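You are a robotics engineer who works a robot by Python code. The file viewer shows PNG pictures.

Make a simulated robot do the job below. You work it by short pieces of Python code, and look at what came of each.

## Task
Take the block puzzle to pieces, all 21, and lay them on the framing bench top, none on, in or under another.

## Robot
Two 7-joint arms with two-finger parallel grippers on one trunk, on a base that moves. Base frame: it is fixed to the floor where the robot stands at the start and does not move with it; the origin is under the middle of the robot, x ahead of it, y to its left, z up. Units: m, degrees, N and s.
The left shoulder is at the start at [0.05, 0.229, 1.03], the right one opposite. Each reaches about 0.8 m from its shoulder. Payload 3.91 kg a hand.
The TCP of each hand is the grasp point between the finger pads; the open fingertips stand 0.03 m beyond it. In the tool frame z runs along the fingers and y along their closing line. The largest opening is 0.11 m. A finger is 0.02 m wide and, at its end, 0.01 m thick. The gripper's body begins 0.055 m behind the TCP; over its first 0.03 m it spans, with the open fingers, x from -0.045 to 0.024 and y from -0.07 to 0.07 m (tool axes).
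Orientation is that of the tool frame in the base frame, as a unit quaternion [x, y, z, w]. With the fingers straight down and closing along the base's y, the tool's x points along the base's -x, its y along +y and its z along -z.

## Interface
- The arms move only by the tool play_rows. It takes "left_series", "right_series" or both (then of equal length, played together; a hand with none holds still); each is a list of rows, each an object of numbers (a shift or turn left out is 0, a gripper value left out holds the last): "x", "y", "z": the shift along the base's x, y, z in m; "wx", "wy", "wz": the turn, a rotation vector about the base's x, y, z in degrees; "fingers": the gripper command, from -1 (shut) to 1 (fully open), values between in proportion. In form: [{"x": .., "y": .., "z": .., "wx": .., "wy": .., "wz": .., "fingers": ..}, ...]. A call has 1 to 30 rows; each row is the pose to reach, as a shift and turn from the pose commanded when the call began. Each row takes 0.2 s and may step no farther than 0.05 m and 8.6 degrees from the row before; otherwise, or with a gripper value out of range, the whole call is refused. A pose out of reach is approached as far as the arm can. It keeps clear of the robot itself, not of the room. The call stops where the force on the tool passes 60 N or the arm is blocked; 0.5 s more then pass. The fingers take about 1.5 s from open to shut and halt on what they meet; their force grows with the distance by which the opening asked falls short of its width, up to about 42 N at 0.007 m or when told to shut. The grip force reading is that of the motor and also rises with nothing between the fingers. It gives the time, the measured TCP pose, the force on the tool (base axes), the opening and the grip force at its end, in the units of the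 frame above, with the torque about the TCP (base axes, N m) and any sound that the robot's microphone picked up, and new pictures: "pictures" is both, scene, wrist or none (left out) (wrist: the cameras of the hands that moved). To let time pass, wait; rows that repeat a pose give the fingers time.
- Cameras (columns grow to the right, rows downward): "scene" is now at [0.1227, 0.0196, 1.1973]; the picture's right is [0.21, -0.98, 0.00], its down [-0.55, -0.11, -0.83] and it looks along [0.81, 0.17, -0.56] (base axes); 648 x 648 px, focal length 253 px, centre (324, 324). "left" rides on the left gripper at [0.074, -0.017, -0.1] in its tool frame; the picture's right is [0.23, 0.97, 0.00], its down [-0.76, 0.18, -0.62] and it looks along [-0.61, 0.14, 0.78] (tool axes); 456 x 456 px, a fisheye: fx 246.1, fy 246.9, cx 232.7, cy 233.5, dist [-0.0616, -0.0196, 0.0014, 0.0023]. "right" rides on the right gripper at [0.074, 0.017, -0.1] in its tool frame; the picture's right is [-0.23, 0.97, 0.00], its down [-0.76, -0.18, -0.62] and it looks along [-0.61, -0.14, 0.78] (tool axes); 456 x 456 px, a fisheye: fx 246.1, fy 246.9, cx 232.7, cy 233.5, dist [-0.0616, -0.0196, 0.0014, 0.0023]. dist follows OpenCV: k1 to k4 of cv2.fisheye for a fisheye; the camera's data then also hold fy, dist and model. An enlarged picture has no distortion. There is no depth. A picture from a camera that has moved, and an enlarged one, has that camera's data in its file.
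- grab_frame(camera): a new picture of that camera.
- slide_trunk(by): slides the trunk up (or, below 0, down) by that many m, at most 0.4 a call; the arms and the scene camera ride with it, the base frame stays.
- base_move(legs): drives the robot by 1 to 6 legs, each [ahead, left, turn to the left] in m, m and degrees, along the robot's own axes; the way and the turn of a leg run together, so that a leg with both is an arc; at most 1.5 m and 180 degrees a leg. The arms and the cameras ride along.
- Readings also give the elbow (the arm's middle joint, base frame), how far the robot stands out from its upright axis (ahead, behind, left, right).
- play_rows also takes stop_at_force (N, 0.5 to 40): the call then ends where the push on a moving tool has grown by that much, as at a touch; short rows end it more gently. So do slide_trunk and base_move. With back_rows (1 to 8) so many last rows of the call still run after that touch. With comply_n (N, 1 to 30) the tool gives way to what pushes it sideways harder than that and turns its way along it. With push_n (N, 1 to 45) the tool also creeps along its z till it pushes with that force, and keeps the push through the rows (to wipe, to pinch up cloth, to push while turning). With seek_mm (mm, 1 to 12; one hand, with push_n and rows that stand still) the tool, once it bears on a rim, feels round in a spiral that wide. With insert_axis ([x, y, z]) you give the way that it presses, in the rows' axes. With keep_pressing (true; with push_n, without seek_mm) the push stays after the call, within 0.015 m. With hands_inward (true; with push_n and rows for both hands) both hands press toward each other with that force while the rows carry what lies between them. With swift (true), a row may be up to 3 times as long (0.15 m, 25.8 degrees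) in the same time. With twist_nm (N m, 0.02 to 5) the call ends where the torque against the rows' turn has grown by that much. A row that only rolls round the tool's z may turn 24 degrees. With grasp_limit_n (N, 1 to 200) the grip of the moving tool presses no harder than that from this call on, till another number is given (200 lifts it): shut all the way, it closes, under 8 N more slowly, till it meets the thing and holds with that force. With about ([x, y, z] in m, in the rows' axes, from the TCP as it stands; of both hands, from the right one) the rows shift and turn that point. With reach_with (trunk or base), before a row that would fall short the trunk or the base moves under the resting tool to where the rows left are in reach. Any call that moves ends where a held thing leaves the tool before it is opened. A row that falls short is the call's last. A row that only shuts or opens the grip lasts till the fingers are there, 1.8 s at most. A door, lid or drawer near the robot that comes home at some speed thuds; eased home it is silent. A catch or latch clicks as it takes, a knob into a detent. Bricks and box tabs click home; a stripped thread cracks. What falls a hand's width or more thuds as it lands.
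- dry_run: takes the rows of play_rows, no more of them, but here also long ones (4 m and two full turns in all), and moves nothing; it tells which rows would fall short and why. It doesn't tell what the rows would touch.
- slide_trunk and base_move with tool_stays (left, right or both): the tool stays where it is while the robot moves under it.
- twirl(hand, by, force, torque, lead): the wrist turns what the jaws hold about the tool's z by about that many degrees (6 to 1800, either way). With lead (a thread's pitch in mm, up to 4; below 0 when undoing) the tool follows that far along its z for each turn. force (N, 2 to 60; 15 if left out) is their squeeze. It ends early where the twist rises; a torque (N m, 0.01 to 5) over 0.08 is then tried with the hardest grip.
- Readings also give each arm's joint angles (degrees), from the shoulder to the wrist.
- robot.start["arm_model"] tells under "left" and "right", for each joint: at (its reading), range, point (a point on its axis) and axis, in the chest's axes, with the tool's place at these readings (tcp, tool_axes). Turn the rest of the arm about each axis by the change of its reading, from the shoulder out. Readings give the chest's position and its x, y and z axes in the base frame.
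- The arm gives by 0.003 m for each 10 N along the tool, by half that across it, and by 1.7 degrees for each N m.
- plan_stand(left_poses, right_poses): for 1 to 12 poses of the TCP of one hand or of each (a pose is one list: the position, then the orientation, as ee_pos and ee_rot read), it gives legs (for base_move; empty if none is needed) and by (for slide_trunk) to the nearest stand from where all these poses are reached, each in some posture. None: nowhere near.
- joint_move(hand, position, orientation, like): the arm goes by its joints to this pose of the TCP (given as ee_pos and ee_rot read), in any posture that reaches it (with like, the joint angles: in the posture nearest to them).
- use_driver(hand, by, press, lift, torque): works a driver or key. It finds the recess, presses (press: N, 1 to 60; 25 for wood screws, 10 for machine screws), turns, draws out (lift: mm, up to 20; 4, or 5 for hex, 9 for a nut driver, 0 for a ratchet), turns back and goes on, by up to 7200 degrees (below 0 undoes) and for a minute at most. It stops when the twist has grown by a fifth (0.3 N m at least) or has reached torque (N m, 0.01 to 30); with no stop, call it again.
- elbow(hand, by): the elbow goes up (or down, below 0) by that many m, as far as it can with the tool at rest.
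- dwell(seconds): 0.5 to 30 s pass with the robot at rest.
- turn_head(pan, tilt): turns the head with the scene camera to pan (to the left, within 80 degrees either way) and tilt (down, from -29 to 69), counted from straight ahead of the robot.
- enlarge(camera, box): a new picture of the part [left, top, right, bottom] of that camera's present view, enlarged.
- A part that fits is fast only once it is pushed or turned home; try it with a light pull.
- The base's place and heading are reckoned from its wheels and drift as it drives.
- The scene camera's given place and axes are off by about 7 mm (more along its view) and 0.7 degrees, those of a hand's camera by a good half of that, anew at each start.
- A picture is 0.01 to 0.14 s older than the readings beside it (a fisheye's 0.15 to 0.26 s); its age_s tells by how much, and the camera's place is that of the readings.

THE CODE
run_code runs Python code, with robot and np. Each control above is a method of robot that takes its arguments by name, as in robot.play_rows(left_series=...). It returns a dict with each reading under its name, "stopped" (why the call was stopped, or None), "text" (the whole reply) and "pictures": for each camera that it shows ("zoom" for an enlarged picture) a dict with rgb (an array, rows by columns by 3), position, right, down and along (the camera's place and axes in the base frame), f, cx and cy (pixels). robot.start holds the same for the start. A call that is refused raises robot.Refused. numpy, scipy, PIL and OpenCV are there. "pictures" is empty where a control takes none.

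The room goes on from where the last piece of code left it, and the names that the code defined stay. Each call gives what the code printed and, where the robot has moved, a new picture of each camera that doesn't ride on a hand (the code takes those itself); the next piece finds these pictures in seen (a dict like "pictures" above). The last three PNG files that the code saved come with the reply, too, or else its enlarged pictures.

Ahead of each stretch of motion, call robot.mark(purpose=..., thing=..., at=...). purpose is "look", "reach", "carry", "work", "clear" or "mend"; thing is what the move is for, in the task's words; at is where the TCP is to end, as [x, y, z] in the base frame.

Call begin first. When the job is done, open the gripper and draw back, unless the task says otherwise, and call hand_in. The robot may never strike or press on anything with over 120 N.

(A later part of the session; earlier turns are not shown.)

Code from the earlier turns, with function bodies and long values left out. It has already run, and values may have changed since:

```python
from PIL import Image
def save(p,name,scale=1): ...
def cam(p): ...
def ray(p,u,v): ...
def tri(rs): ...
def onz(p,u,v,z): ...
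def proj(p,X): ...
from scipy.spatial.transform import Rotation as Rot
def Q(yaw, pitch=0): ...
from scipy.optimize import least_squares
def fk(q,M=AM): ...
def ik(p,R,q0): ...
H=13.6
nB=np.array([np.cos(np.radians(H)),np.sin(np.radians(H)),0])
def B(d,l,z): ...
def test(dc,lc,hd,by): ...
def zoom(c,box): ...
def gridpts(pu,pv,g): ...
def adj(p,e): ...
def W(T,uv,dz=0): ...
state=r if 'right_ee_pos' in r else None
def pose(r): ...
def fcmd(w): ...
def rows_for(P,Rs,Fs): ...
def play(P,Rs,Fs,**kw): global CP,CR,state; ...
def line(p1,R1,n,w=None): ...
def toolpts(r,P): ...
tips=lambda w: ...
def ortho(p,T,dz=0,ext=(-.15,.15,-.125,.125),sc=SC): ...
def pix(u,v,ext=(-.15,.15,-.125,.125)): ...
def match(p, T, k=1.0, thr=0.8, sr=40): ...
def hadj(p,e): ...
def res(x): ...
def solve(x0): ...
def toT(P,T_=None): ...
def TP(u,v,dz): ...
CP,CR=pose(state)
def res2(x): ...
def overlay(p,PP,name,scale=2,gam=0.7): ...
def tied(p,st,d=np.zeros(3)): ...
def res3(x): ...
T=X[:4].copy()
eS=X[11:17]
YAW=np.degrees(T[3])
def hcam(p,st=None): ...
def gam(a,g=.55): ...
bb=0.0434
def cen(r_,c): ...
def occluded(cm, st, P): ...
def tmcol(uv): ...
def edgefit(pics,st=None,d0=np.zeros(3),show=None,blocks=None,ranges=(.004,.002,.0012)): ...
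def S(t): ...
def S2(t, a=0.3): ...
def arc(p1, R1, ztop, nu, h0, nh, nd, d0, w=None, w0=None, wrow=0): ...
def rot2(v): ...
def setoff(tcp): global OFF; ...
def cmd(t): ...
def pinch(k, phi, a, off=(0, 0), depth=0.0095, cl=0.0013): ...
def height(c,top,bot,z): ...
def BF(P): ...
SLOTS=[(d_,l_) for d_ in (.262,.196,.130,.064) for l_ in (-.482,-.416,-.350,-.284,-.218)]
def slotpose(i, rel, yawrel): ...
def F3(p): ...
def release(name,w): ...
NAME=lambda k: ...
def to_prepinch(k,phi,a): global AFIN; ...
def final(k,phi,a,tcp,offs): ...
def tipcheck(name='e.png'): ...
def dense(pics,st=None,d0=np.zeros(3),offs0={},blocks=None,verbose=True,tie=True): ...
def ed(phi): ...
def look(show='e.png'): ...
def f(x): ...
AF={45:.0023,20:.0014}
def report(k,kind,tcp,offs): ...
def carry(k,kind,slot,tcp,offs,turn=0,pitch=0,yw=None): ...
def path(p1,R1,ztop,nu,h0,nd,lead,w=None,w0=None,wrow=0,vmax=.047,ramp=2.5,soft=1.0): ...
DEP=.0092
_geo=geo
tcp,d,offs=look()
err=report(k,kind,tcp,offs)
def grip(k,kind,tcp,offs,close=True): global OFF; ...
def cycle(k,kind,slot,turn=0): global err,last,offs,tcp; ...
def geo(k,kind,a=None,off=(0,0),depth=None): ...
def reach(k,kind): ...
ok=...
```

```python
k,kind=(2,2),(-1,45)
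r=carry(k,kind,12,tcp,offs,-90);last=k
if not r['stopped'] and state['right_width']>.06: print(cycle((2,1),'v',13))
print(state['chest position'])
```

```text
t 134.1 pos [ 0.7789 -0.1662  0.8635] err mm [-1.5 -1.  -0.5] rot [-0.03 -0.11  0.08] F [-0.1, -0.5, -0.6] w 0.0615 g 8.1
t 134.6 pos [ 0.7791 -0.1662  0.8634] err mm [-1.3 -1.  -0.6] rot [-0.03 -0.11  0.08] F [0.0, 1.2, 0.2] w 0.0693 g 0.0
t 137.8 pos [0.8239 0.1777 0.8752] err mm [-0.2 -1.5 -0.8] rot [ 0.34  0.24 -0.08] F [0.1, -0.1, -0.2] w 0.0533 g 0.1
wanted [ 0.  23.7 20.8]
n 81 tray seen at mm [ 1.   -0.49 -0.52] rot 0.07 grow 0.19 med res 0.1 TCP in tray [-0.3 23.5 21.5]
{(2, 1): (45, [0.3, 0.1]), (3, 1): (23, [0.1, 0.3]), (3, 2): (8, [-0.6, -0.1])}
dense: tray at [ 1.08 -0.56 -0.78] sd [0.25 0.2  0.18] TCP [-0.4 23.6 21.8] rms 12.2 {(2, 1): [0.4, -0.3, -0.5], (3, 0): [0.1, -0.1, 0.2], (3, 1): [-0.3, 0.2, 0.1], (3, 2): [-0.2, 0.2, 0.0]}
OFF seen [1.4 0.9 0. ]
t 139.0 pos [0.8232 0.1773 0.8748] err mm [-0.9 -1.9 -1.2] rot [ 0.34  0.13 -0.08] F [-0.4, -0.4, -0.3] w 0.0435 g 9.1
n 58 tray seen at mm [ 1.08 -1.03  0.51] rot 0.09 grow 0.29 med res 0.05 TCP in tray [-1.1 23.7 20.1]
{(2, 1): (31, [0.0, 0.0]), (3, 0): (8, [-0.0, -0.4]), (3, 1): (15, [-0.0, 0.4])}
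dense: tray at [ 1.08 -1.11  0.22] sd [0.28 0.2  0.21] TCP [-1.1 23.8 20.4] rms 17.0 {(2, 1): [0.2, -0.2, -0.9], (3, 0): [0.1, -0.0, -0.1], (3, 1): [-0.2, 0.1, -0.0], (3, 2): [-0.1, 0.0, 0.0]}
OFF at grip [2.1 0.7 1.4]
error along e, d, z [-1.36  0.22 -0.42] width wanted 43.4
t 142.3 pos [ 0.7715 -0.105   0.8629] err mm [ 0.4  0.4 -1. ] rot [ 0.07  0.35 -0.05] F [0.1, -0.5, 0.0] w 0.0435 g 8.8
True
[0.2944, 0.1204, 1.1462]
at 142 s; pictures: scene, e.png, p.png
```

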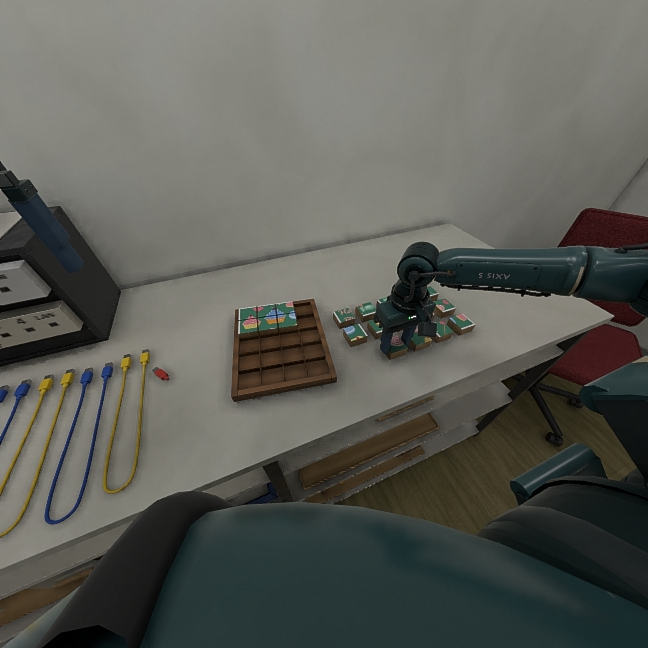

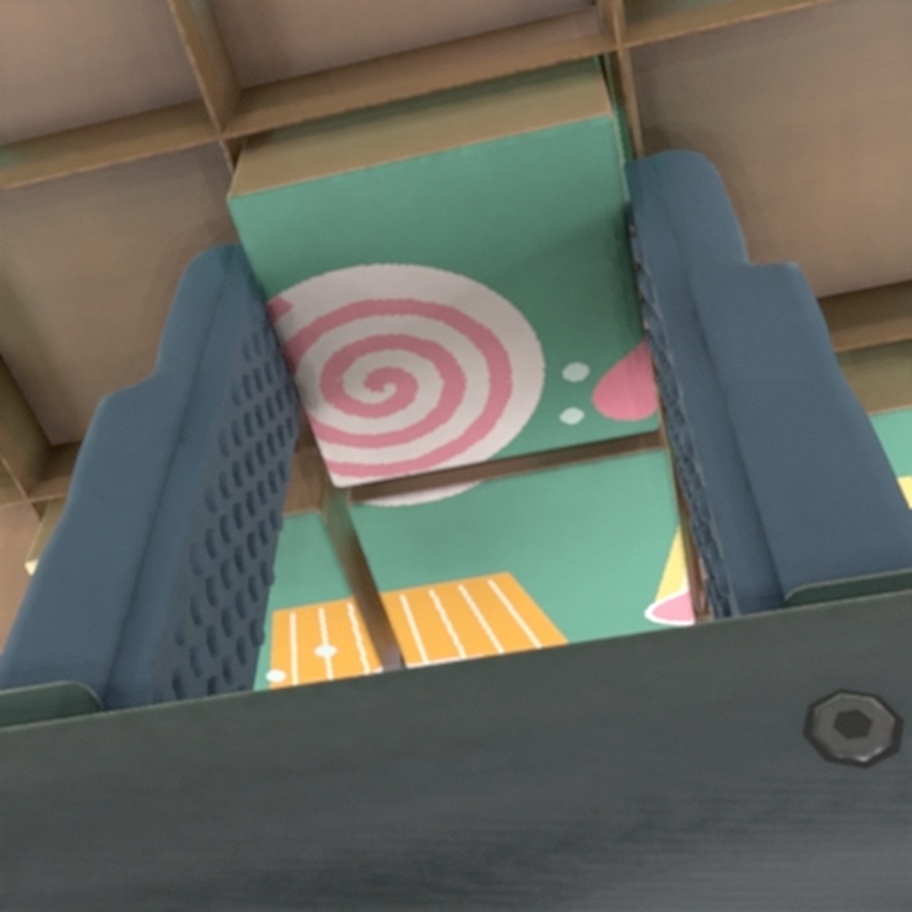

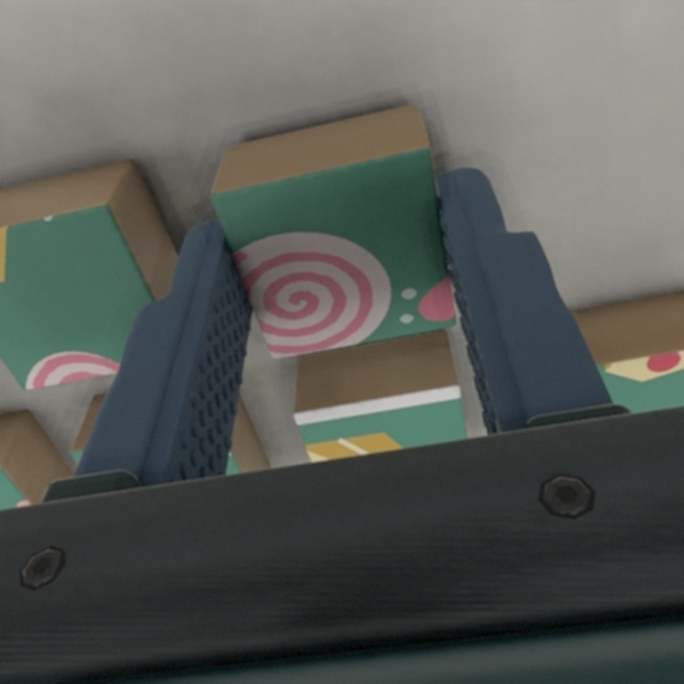

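```python
DROP=.0126;AF[45]=.0031   # the right-hand diagonals have come out 0.5 to 1 mm short
def cycle(k,kind,slot,turn=0):
    global last,tcp,offs,err
    if last: release(NAME(last),state['right_width']+.008);last=None
    tcp,d,offs=reach(k,kind)
    t_=geo(k,kind,-.003,depth=.009)[0]
    if state['stopped'] or np.abs(tcp-t_)[:2].max()>.0025 or np.linalg.norm(state['right_wrist_force'])>3: print('CHECK reach');return False
    tcp,offs,err=grip(k,kind,tcp,offs)
    wid=geo(k,kind)[1]
    if abs(state['right_width']-(wid-.0002))>.001 or (not isinstance(kind,str) and err[0]<-1.9) or state['right_gripper_force']<3.5: print('CHECK grip');return False
    r=carry(k,kind,slot,tcp,offs,turn);last=k
    return not r['stopped']
for a in (((3,2),(-1,45),14,-90),((4,2),'u',15,0)):
    ok=cycle(*a);print(a,ok)
    if not ok:break
print(state['chest position'])
```

```text
t 142.8 pos [ 0.7714 -0.1049  0.8628] err mm [ 0.3  0.5 -1.1] rot [ 0.07  0.35 -0.05] F [-0.3, -0.8, 0.3] w 0.0515 g 0.1
t 145.8 pos [0.8665 0.1238 0.8751] err mm [ 0.  -1.5 -1.7] rot [0.27 0.25 0.06] F [-0.5, 0.4, -0.1] w 0.0646 g 0.1
wanted [ 38.2 -32.9  21.5]
n 57 tray seen at mm [ 0.76 -0.99 -0.18] rot 0.07 grow 0.07 med res 0.11 TCP in tray [ 38.8 -32.7  21.1]
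{(3, 1): (10, [0.0, -0.1]), (3, 2): (36, [0.2, 0.1]), (4, 2): (11, [-0.2, 0.0])}
dense: tray at [ 0.92 -0.38 -0.68] sd [0.25 0.24 0.14] TCP [ 38.6 -33.3  21.6] rms 7.8 {(3, 1): [0.1, -0.0, -0.1], (3, 2): [0.0, -0.0, -0.2], (4, 2): [-0.1, 0.1, -0.0]}
OFF seen [1.  1.1 1.1]
t 147.2 pos [0.8713 0.1288 0.8756] err mm [ 1.  -1.3 -0.5] rot [0.27 0.25 0.06] F [0.6, -0.6, 0.3] w 0.0613 g 9.5
n 55 tray seen at mm [ 2.43 -0.28  1.46] rot 0.02 grow 0.15 med res 0.1 TCP in tray [ 42.2 -28.7  19.9]
{(3, 1): (8, [-0.0, 0.0]), (3, 2): (31, [0.2, -0.0]), (4, 2): (11, [-0.3, 0.1])}
dense: tray at [2.57 0.28 0.99] sd [0.22 0.23 0.13] TCP [ 42.1 -29.3  20.4] rms 8.2 {(3, 1): [0.1, 0.0, -0.1], (3, 2): [0.1, -0.1, -0.6], (4, 1): [-0.0, -0.0, 0.0], (4, 2): [-0.2, 0.1, -0.1]}
OFF at grip [1.6 1.6 1.5]
error along e, d, z [-0.79  0.08 -0.39] width wanted 61.4
t 151.3 pos [ 0.7503 -0.0374  0.863 ] err mm [-0.  -0.2 -0.5] rot [-0.28 -0.16  0.19] F [-0.4, 0.1, 0.4] w 0.0613 g 9.7
((3, 2), (-1, 45), 14, -90) True
t 151.8 pos [ 0.7503 -0.0376  0.8629] err mm [-0.  -0.4 -0.6] rot [ 0.27 -0.31  0.08] F [0.1, 1.0, 0.2] w 0.0695 g 0.1
t 154.9 pos [0.9231 0.1374 0.8754] err mm [ 0.7 -1.2 -0.9] rot [ 0.17 -0.16  0.1 ] F [-0.5, 0.3, 0.1] w 0.0535 g 0.2
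wanted [ 94.8 -23.7  20.8]
n 80 tray seen at mm [ 2.53  0.59 -0.35] rot 0.04 grow 0.18 med res 0.04 TCP in tray [ 94.4 -24.5  21.6]
{(3, 1): (7, [0.1, 0.0]), (4, 1): (20, [-0.0, -0.2]), (4, 2): (53, [-0.1, 0.2])}
dense: tray at [ 1.8   0.39 -0.05] sd [0.23 0.24 0.08] TCP [ 95.1 -24.3  21.3] rms 8.3 {(3, 1): [0.1, 0.0, 0.0], (4, 1): [-0.0, -0.2, 0.0], (4, 2): [-0.1, 0.2, 0.0]}
OFF seen [1.2 1.6 0.8]
t 156.1 pos [0.9231 0.1373 0.8754] err mm [ 0.7 -1.3 -0.9] rot [ 0.25 -0.07 -0.22] F [-0.6, -0.3, 0.1] w 0.0433 g 9.2
n 52 tray seen at mm [2.08 0.08 0.7 ] rot -0.09 grow 0.15 med res 0.03 TCP in tray [ 94.8 -24.1  20.5]
{(3, 1): (7, [0.1, 0.0]), (4, 1): (21, [-0.1, -0.2]), (4, 2): (24, [0.0, 0.1])}
dense: tray at [ 1.38 -0.04  1.07] sd [0.23 0.24 0.09] TCP [ 95.5 -24.   20.1] rms 9.3 {(3, 1): [0.2, 0.1, -0.1], (4, 1): [-0.1, -0.2, 0.0], (4, 2): [-0.0, 0.1, -0.4]}
OFF at grip [0.7 1.3 2. ]
error along e, d, z [ 0.4   0.77 -0.67] width wanted 43.4
t 160.2 pos [ 0.7563 -0.3144  0.8627] err mm [ 0.6 -0.9 -1. ] rot [-0.32 -0.04 -0.2 ] F [-0.2, -0.7, 1.7] w 0.0433 g 9.2
((4, 2), 'u', 15, 0) True
[0.2938, 0.1207, 1.1435]
at 160 s; pictures: scene, e.png, p.png
```

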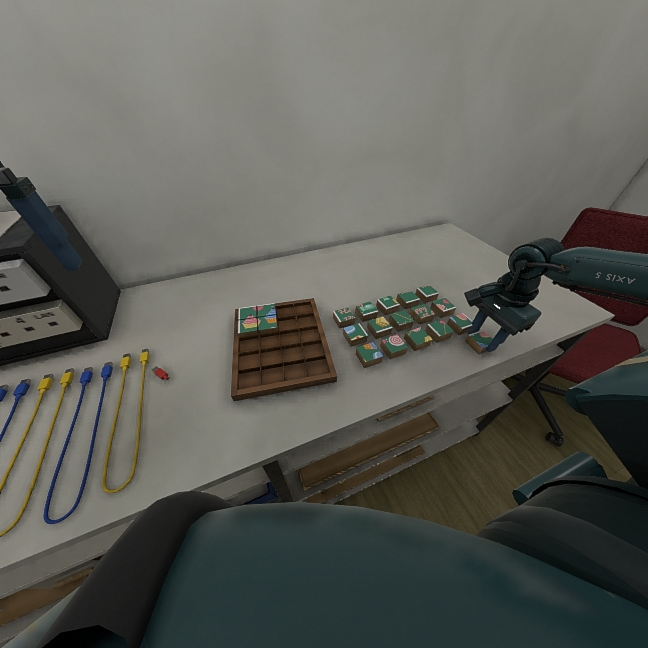

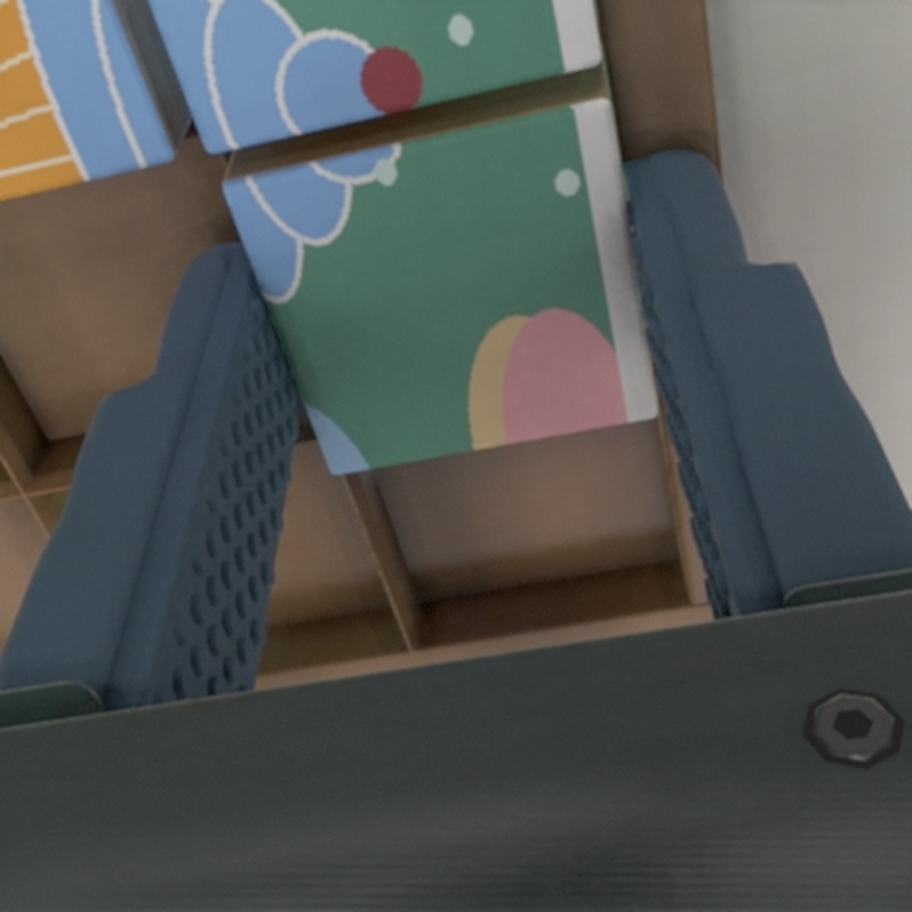

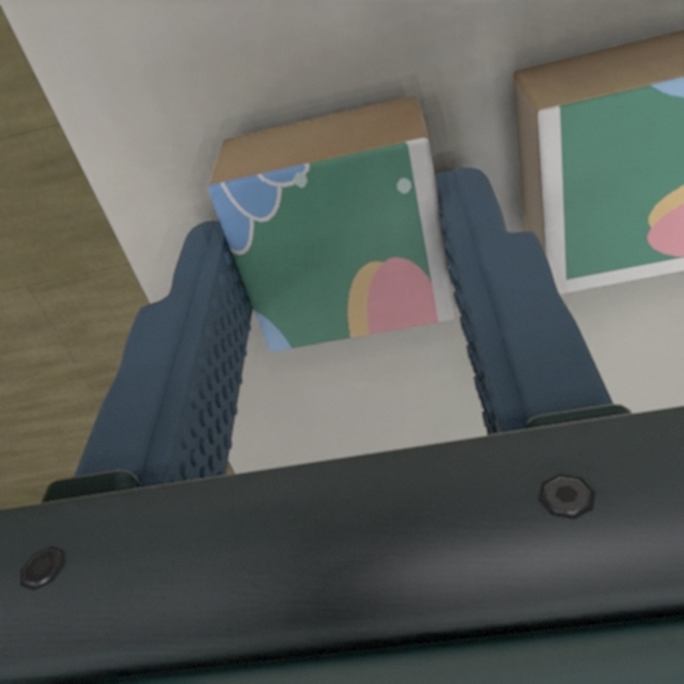

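```python
DROP=.0123
for a in (((3,1),(-1,45),16,-90),((4,1),'u',17,0)):
    ok=cycle(*a);print(a,ok)
    if not ok:break
print(state['chest position'])
```

```text
t 160.8 pos [ 0.7557 -0.3142  0.8635] err mm [ 0.  -0.7 -0.2] rot [-0.32 -0.04 -0.2 ] F [0.5, 1.0, 1.0] w 0.0516 g 0.0
t 165.7 pos [0.8624 0.1728 0.8752] err mm [-0.7 -0.2 -2. ] rot [ 0.05 -0.1   0.16] F [-0.4, -0.3, 0.5] w 0.0644 g 0.1
wanted [38.2 14.5 21.5]
n 59 tray seen at mm [ 1.96 -0.1  -2.56] rot 0.47 grow 0.2 med res 0.12 TCP in tray [36.8 15.6 23.6]
{(3, 0): (10, [0.3, -0.0]), (3, 1): (32, [0.0, 0.4]), (4, 1): (16, [-0.3, -0.1])}
dense: tray at [ 0.9  -0.34 -1.65] sd [0.25 0.24 0.13] TCP [37.8 15.9 22.6] rms 8.8 {(3, 0): [0.3, -0.3, -0.0], (3, 1): [-0.1, 0.2, -0.1], (4, 1): [-0.2, 0.0, 0.0]}
OFF seen [ 1.6 -0.2  0.4]
t 166.9 pos [0.8669 0.1764 0.8759] err mm [-0.3 -0.7 -0.6] rot [0.1  0.05 0.16] F [0.1, 0.9, -0.2] w 0.0617 g 5.0
n 53 tray seen at mm [ 2.37  0.37 -0.1 ] rot 0.3 grow 0.21 med res 0.11 TCP in tray [41.1 18.4 21.8]
{(3, 0): (8, [0.3, 0.0]), (3, 1): (28, [-0.0, 0.3]), (4, 1): (15, [-0.3, -0.1])}
dense: tray at [1.47 0.2  0.72] sd [0.24 0.24 0.14] TCP [42.  18.6 21. ] rms 9.2 {(3, 0): [0.4, -0.2, -0.0], (3, 1): [-0.1, 0.2, -0.2], (4, 1): [-0.2, 0.0, 0.1]}
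OFF at grip [1.8 0.9 1.3]
error along e, d, z [-0.6   0.04  0.18] width wanted 61.4
t 170.9 pos [ 0.732  -0.2467  0.8637] err mm [-0.9 -1.4 -0.5] rot [ 0.19 -0.17  0.08] F [-0.1, 0.4, 2.3] w 0.0617 g 4.5
((3, 1), (-1, 45), 16, -90) True
t 171.5 pos [ 0.732  -0.2466  0.8636] err mm [-0.9 -1.3 -0.6] rot [ 0.11 -0.03  0.08] F [0.1, -0.4, -0.2] w 0.0696 g 0.0
t 175.1 pos [0.9193 0.1864 0.8749] err mm [ 0.2  0.5 -1.6] rot [-0.4  -0.26 -0.22] F [0.4, 1.3, -0.7] w 0.0536 g 0.1
wanted [94.8 23.7 20.8]
n 86 tray seen at mm [ 1.77  1.55 -2.55] rot 0.02 grow 0.17 med res 0.03 TCP in tray [94.7 23.7 23.3]
{(3, 0): (10, [0.2, -0.2]), (4, 0): (20, [-0.1, 0.1]), (4, 1): (56, [-0.1, 0.1])}
dense: tray at [ 1.18  1.37 -2.02] sd [0.23 0.23 0.1 ] TCP [95.2 23.9 22.7] rms 9.5 {(3, 0): [0.3, -0.2, -0.1], (4, 0): [-0.2, 0.1, -0.2], (4, 1): [-0.1, 0.2, -0.0]}
OFF seen [ 1.   0.9 -0.5]
t 176.3 pos [0.9204 0.1865 0.875 ] err mm [ 1.3  0.6 -1.5] rot [-0.31 -0.33 -0.22] F [-0.7, -0.4, -0.8] w 0.0437 g 7.7
n 57 tray seen at mm [2.53 1.61 0.32] rot -0.03 grow 0.17 med res 0.02 TCP in tray [95.  23.7 20.5]
{(3, 0): (10, [0.1, -0.3]), (4, 0): (21, [-0.3, 0.1]), (4, 1): (26, [0.1, 0.1])}
dense: tray at [1.88 1.35 0.71] sd [0.23 0.23 0.1 ] TCP [95.6 23.9 20.1] rms 11.4 {(3, 0): [0.2, -0.2, -0.1], (4, 0): [-0.3, 0.1, -0.2], (4, 1): [0.1, 0.1, -0.3]}
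OFF at grip [0.6 0.8 2.2]
error along e, d, z [-0.07  0.77 -0.71] width wanted 43.4
t 180.2 pos [ 0.723  -0.1854  0.863 ] err mm [-1.5 -0.7 -1.2] rot [-0.14 -0.18 -0.36] F [-0.4, 0.0, -0.2] w 0.0437 g 8.1
((4, 1), 'u', 17, 0) True
[0.2955, 0.1195, 1.1481]
at 180 s; pictures: scene, e.png, p.png
```

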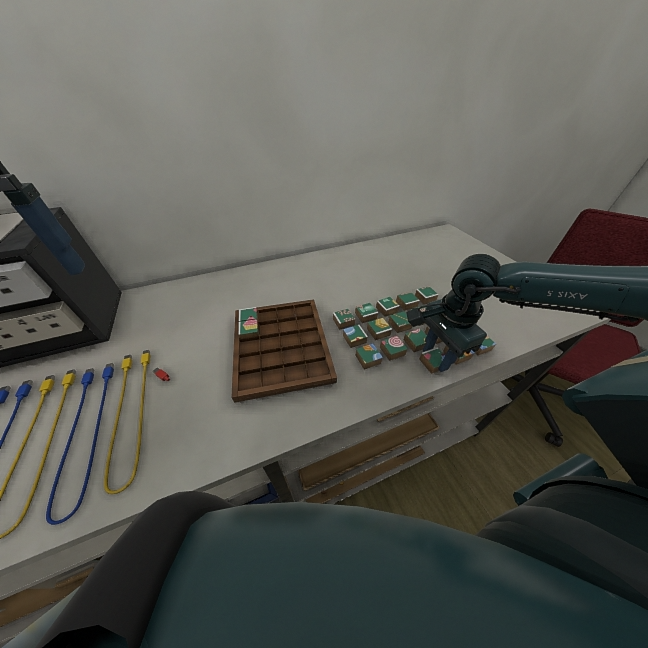

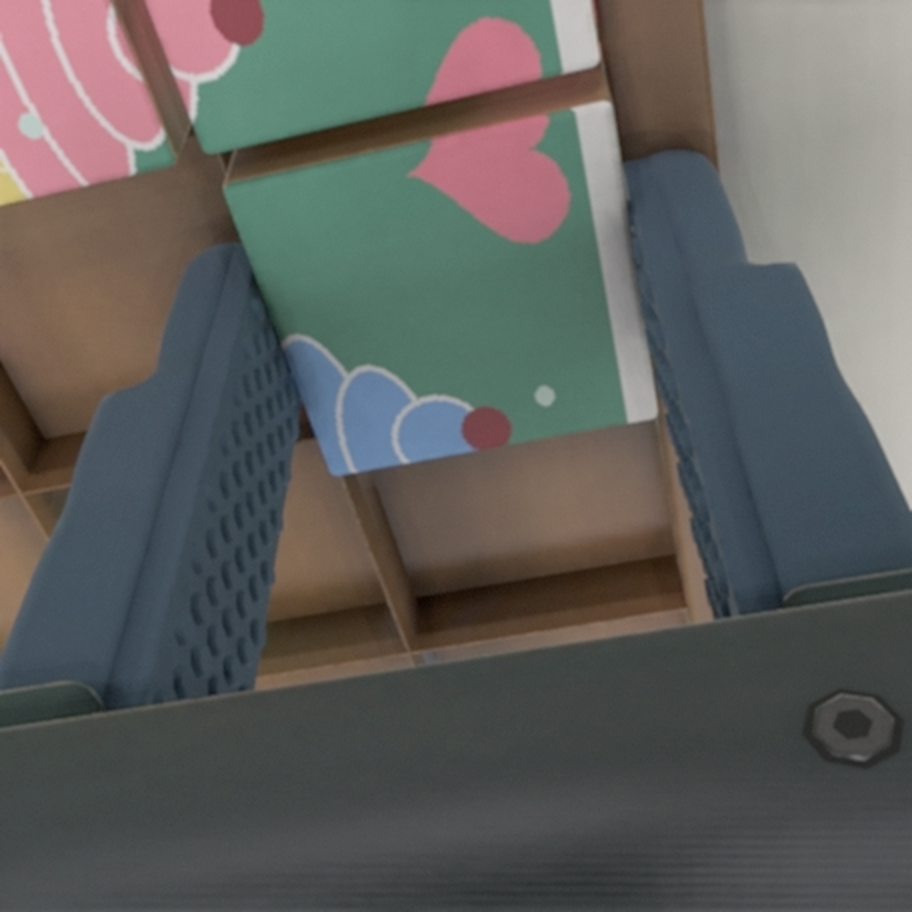

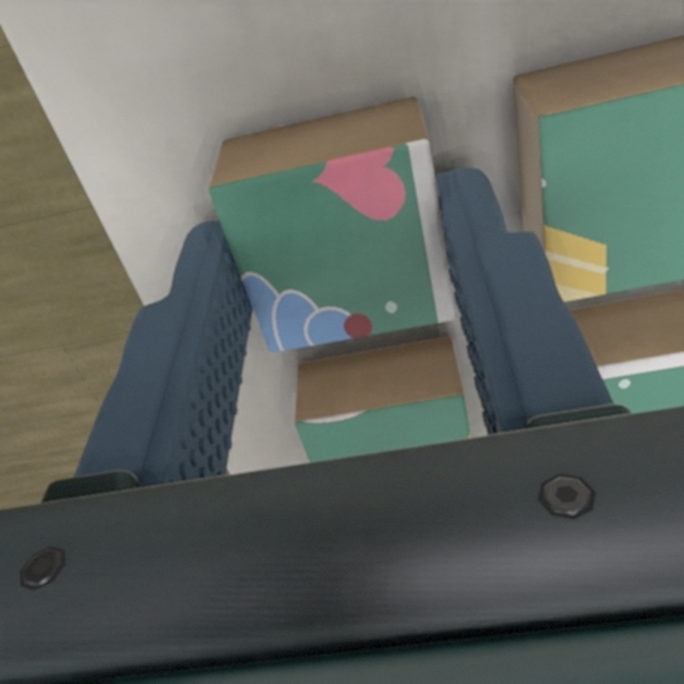

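```python
print(cycle((3,0),'v',18))
PIT=10;sp,cp=np.sin(np.radians(PIT)),np.cos(np.radians(PIT))
relL=np.array([-.006-.03*sp,0,-(DEP-.01*sp)+.03*cp])
tL=np.r_[cen(4,0),0]+relL
A=path(cmd(tL),Q(YAW,PIT),T[2]+.03+.017,3,1.3,4,1,w=bb+.010,w0=None,wrow=3,soft=1.9)
pL=B(*SLOTS[19],cmd(tL)[2]-DROP)+nB*relL[0]
print(robot.dry_run(right_series=rows_for(A[0]+[cmd(tL)+[0,0,.042],pL+[0,0,.054],pL],A[1]+[Q(YAW,PIT),Q(H,PIT),Q(H,PIT)],A[2]+[None]*3))['text'])
```

```text
t 180.7 pos [ 0.723  -0.1854  0.863 ] err mm [-1.5 -0.7 -1.2] rot [-0.14 -0.18 -0.36] F [-0.1, -0.1, 1.2] w 0.0517 g 0.1
t 184.4 pos [0.8673 0.2299 0.8754] err mm [-1.  -0.  -1.3] rot [ 0.12 -0.23 -0.08] F [0.1, -0.6, 0.0] w 0.0534 g 0.0
wanted [47.4 71.1 20.8]
n 74 tray seen at mm [0.55 1.43 1.63] rot -0.09 grow 0.15 med res 0.09 TCP in tray [46.9 70.7 19.6]
{(3, 0): (48, [0.3, 0.0]), (4, 0): (26, [-0.3, -0.0])}
dense: tray at [0.93 0.93 0.94] sd [0.3  0.28 0.13] TCP [46.6 71.2 20.3] rms 16.6 {(3, 0): [0.3, -0.1, -0.1], (4, 0): [-0.3, 0.1, -0.1]}
OFF seen [2.  0.9 2.2]
t 185.6 pos [0.8673 0.23   0.8753] err mm [-1.   0.1 -1.4] rot [ 0.12 -0.23 -0.08] F [0.4, 0.1, -0.1] w 0.0432 g 8.8
n 37 tray seen at mm [-7.5   4.4  11.86] rot 0.0 grow 0.25 med res 0.07 TCP in tray [55.  67.8  9.2]
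{(3, 0): (24, [0.3, -0.2]), (4, 0): (13, [-0.3, 0.2])}
dense: tray at [1.19 0.57 0.98] sd [0.31 0.29 0.2 ] TCP [46.3 71.7 20.1] rms 22.1 {(3, 0): [0.2, -0.2, -0.2], (4, 0): [-0.2, 0.2, -0.1]}
OFF at grip [2.2 0.4 2.4]
error along e, d, z [-1.26  0.8  -0.68] width wanted 43.4
STOPPED stopped in row 11 (right hand): the held thing left the tool; the commanded pose is now the measured one
t 188.2 pos [0.7632 0.0022 0.9184] err mm [ 56.3 122.6  54. ] rot [ 0.28 -0.43 -3.27] F [0.1, 0.2, 0.0] w 0.0239 g 0.0
False
every row is in reach
at 189 s; pictures: scene, e.png, p.png
```

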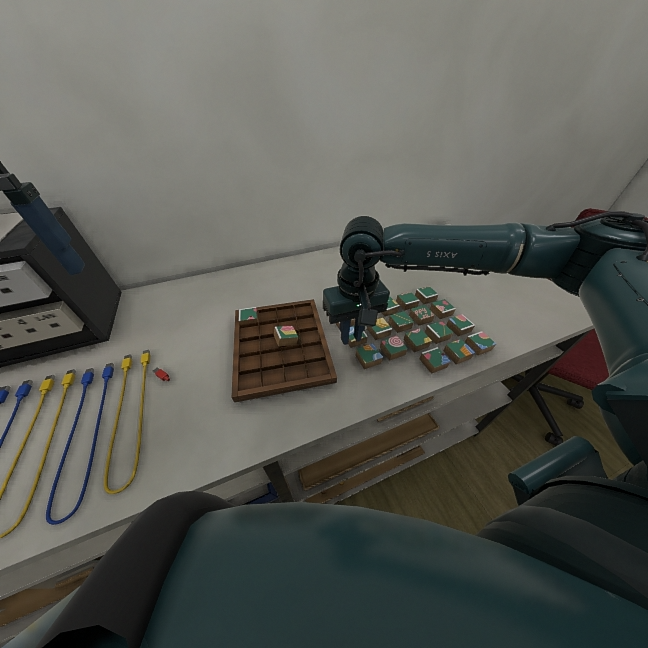

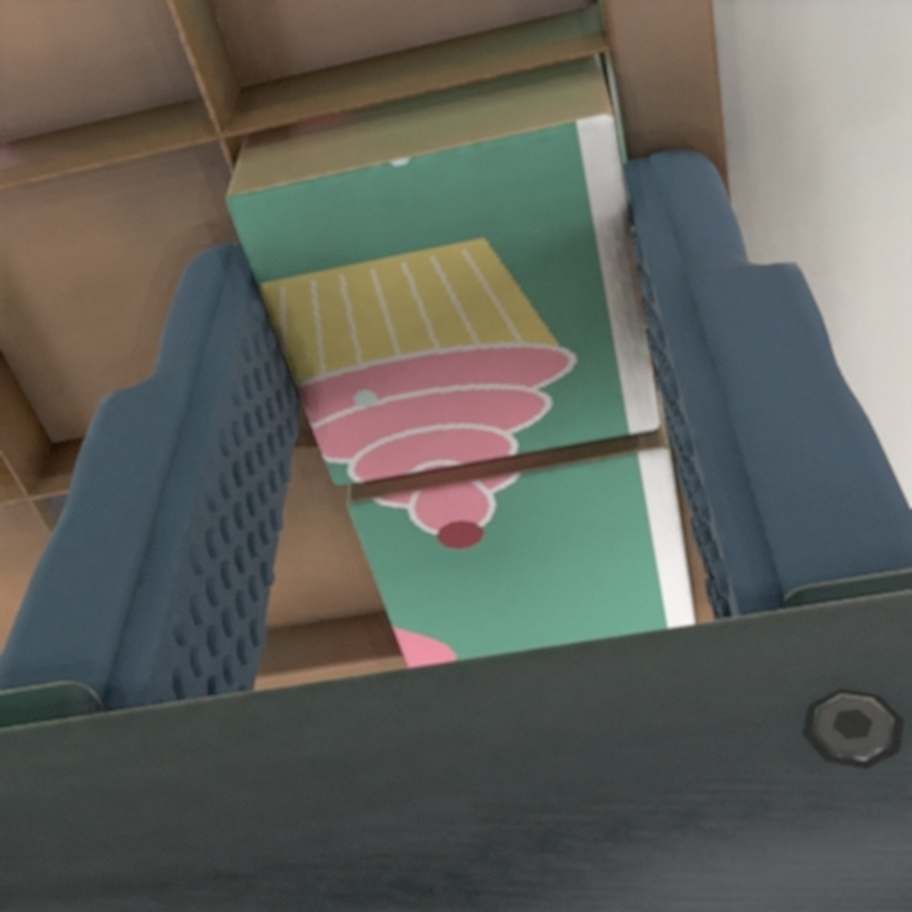

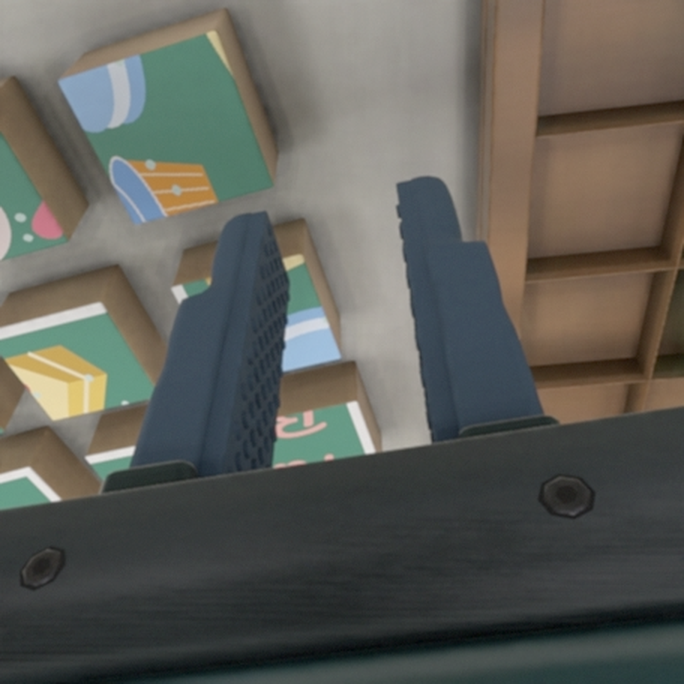

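```python
print(state['text'])
Zs=zoom('scene',[228,292,340,404]);Image.fromarray(gam(Zs['rgb'],.7)).resize((1296,1296),Image.LANCZOS).save('zs.png')
ZLl=zoom('left',[45,80,150,185]);Image.fromarray(gam(ZLl['rgb'],.7)).resize((912,912),Image.LANCZOS).save('zl.png')
save(robot.grab_frame(camera='right')['pictures']['right'],'right.png',2)
```

```text
time_s: 188.2
left_ee_pos: [0.6834, 0.404, 1.1645]
left_ee_rot: [-0.12, 0.993, -0.001, -0.001]
left_wrist_force: [0.6, -0.6, 0.6]
left_ft_torque: [0.02, -0.01, 0.03]
left_width: 0.1097
left_gripper_force: 0.0
left_joint angles: [107.8, 39.0, -76.1, 93.3, 106.6, -113.6, 59.6]
left_elbow: [0.4811, 0.5847, 1.2301]
right_ee_pos: [0.7632, 0.0022, 0.9184]
right_ee_rot: [-0.09, 0.996, 0.002, 0.004]
right_wrist_force: [0.1, 0.2, 0.0]
right_ft_torque: [-0.03, 0.02, 0.03]
right_width: 0.0239
right_gripper_force: 0.0
right_joint angles: [83.1, 53.8, -89.0, 111.2, -95.7, 86.9, -119.1]
right_elbow: [0.6453, -0.2742, 1.1219]
right joints allow a turn about the tool's z of: [290.0, -50.0]
trunk travel left (down, up): [-0.368, 0.135]
robot x, y, heading: [0.2942, 0.1196, 13.3]
stands out: [0.492, 0.295, 0.478, 0.528]
chest position: [0.296, 0.1207, 1.1486]
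chest axes: [[0.9719, 0.2356, -0.001], [-0.2356, 0.9719, -0.0011], [0.0008, 0.0013, 1.0]]
head pan, tilt: [-22.0, 45.0]
stopped in row 11 (right hand): the held thing left the tool; the commanded pose is now the measured one
at 189 s; pictures: zs.png, zl.png, right.png
```

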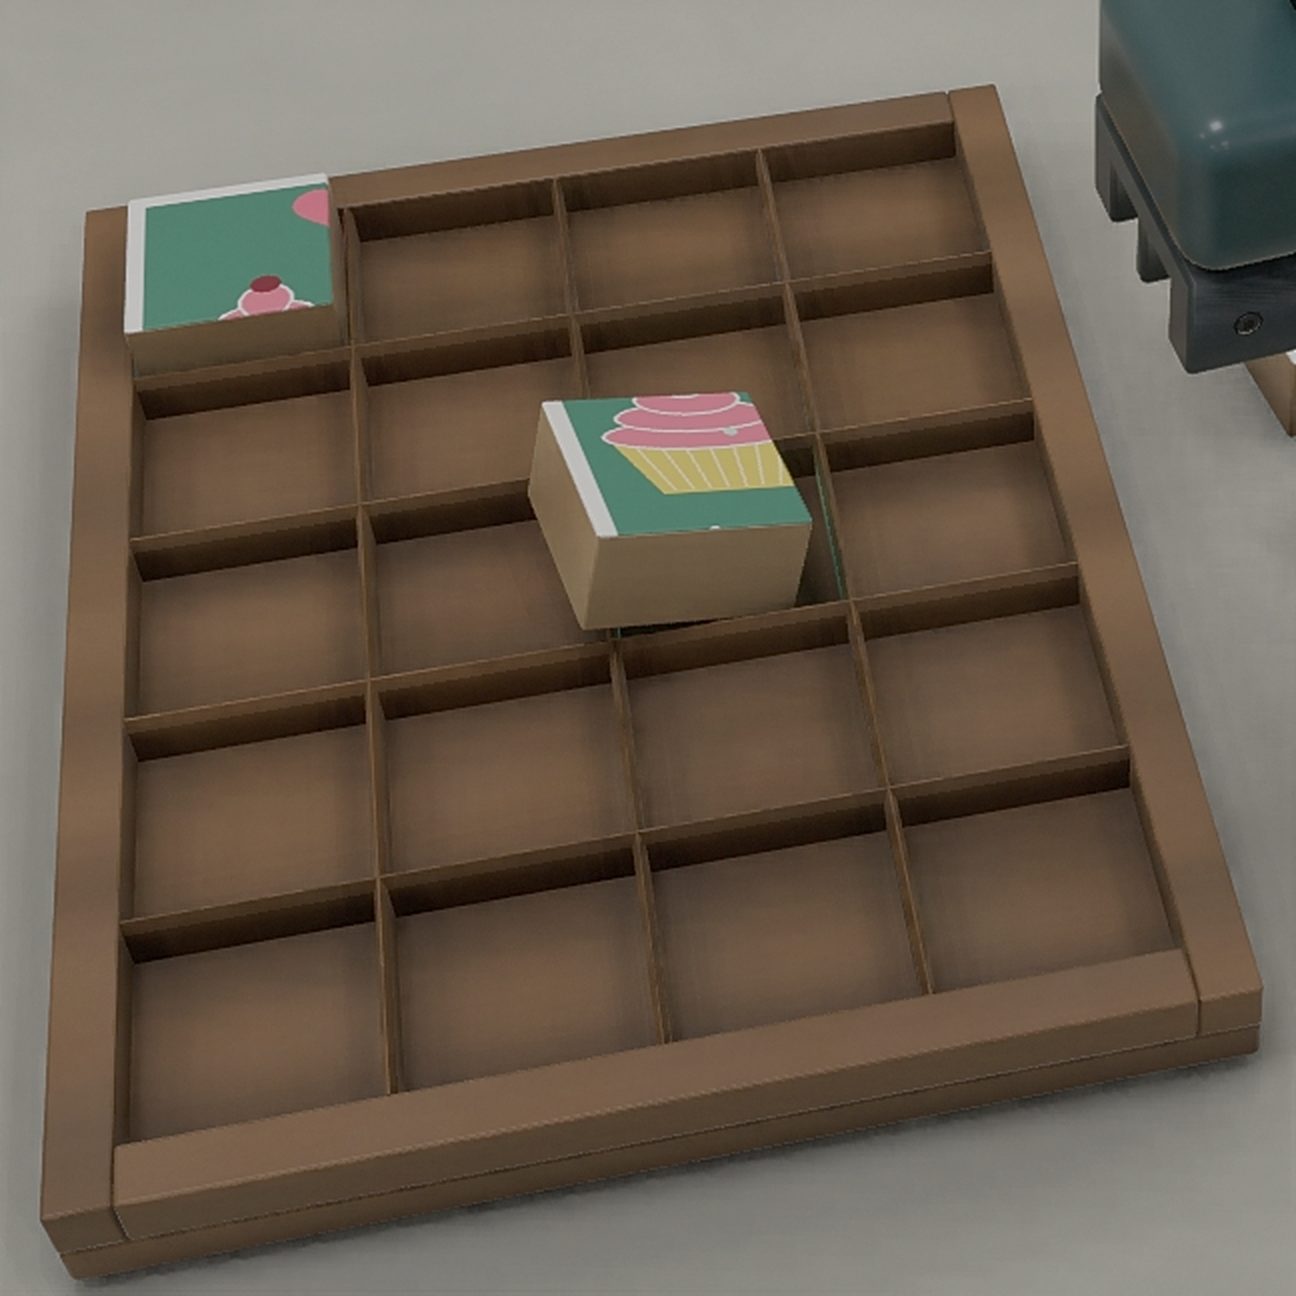

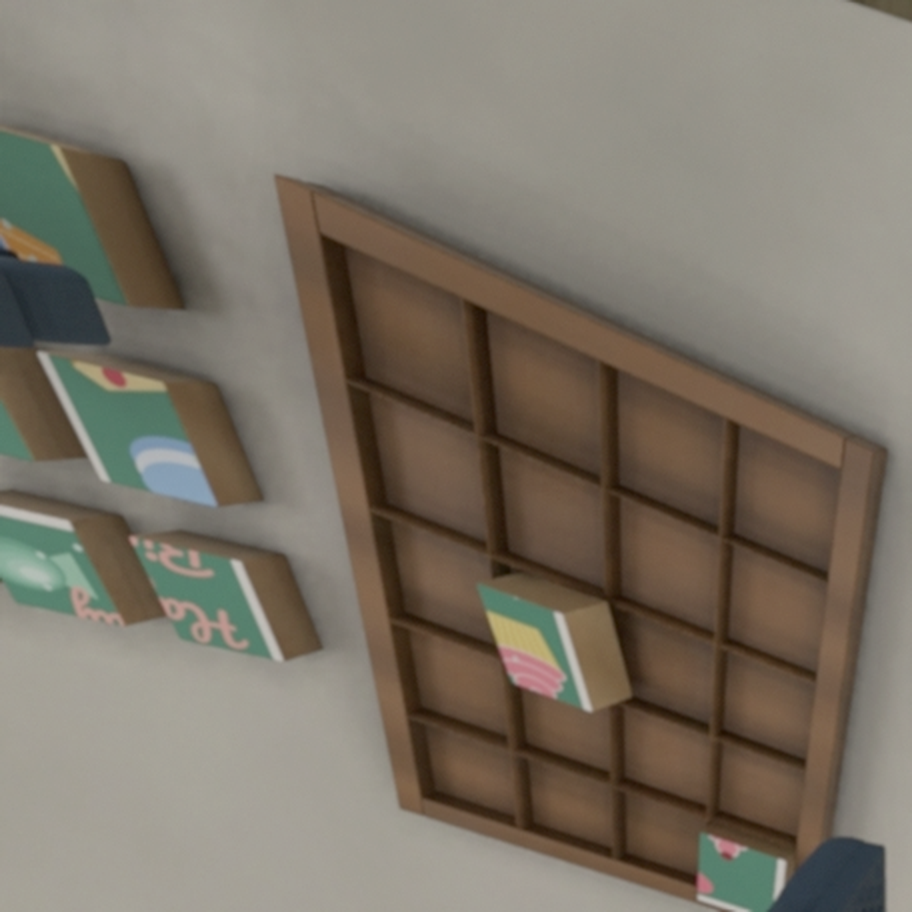

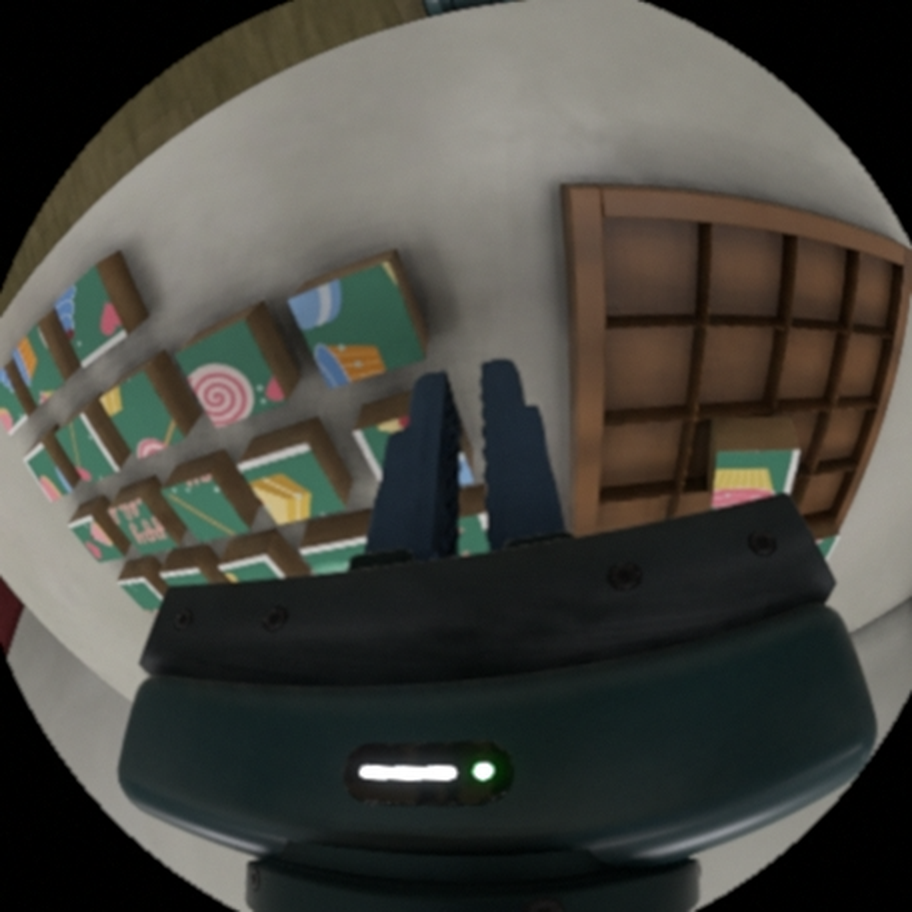

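```python
TC=W(T,[(-.1282,.1052),(-.1282,-.1052),(.1282,-.1052),(.1282,.1052)],-.012)
h=bb/2
loc=np.array([[-h,h,0],[-h,-h,0],[h,-h,0],[h,h,0],[-h,h,-.0236],[h,h,-.0236]])
oS=np.array([(597,537),(811,522),(746,392),(541,402),(583,629),(528,492)])/2
oL=np.array([(562,611),(478,584),(591,710),(607,597),(632,698)])/2
RT=Rot.from_euler('z',T[3])
def f(x):
    P=T[:3]+RT.apply(Rot.from_rotvec(x[3:6]).apply(loc)+x[:3]);cs_=adj(adj(Zs,eS),x[6:12]);cl=adj(ZLl,x[12:18])
    return np.concatenate([(proj(cs_,P)-oS).ravel()/.6,(proj(cl,P[[0,1,3,4,5]])-oL).ravel()/.8,
      (proj(cs_,TC)-np.array([(42,1221),(1262,989),(996,85),(87,212)])/2).ravel()/.6,(proj(cl,TC[:3])-np.array([(886,454),(275,176),(400,808)])/2).ravel()/.8,
      x[6:9]/.002,x[9:12]/.003,x[12:15]/.004,x[15:18]/.007])
s=least_squares(f,np.r_[0,-.02,.008,np.zeros(15)],x_scale=.001);bp=s.x[:3];bR=Rot.from_rotvec(s.x[3:6])
print(bp*1000,np.degrees(s.x[3:6]),np.round(s.fun,1),np.sqrt(np.diag(np.linalg.inv(s.jac.T@s.jac)))[:6]*1000)
print('corners',np.round((bR.apply(np.array([[a*h,b*h,z] for z in(0,-.0236) for a in(-1,1) for b in(-1,1)]))+bp)*1000,1))
dep=.013
tG=bp+bR.apply([0,0,.03-dep]);RG=RT*bR*Rot.from_quat([0,1,0,0])
ft=np.array([[a*.01,b*y,-dep] for a in(-1,1) for b in(-1,1) for y in(.0217,.040)])
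print('finger corners z',np.round((bR.apply(ft)+bp)[:,2]*1000,1))
```

```text
[ -0.9316 -17.5695  12.6551] [16.5184  6.929   9.7542] [ 0.8 -0.6  2.2 -0.5  1.2 -1.2  0.  -1.4 -1.7  2.2 -1.5  1.3  0.4  1.
 -1.6 -1.9  0.9  1.1  1.2  2.   1.3 -1.2  0.  -1.1 -0.4 -0.  -0.4  0.5
 -0.3  1.1 -3.6 -0.2  1.5 -1.6 -0.5  1.   1.6 -0.3  0.   0.5  1.2  0.2
 -1.4 -1.6 -1.1  0.1  1.2 -0.6] [0.5244 0.1573 0.5875 5.8678 5.4691 4.0468]
corners [[-18.9 -42.1   8.4]
 [-25.4  -1.1  21. ]
 [ 23.5 -34.1   4.3]
 [ 17.1   6.9  17. ]
 [-22.3 -35.6 -14.1]
 [-28.8   5.4  -1.4]
 [ 20.2 -27.7 -18.2]
 [ 13.7  13.3  -5.5]]
finger corners z [ -5.1 -10.5   7.6  12.9  -7.  -12.4   5.7  11. ]
at 189 s; pictures: none, as the robot has not moved
```

```python
k=(3,0);dep=.0115;OFF=np.array([.0015,.0008,.0017])
tG=bp+bR.apply([0,0,.03-dep]);pG=cmd(tG);nG=RT.apply(bR.apply([0,0,1]))
robot.mark(purpose='mend',thing=NAME(k),at=F3(pG))
n=11;t=np.arange(1,n+1);hh=S2(t/7.5,.33);dn=1-(1-S((t-6)/5))**1.6
pre=pG+.034*nG;rv=(RG*CR.inv()).as_rotvec()
P=[CP+(pre-CP)*a-.034*nG*b for a,b in zip(hh,dn)];Rs=[Rot.from_rotvec(rv*a)*CR for a in hh]
print(robot.dry_run(right_series=rows_for(P,Rs,[.055]*n))['text'])
r=play(P,Rs,[.055]*n,grasp_limit_n=200)
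Zc=zoom('right',[150,150,320,320]);c=hcam(Zc)
Pb=T[:3]+RT.apply(bR.apply(loc)+bp)
overlay(c,Pb,'e.png')
Zs2=zoom('scene',[228,292,340,404]);Image.fromarray(gam(Zs2['rgb'],.7)).resize((972,972),Image.LANCZOS).save('zs.png')
```

```text
every row is in reach
t 191.9 pos [0.8299 0.1337 0.8847] err mm [ 0.4  0.5 -1.5] rot [-0.17  0.21  0.06] F [-0.3, -0.5, -0.2] w 0.0551 g 0.0
at 192 s; pictures: scene, e.png, zs.png
```

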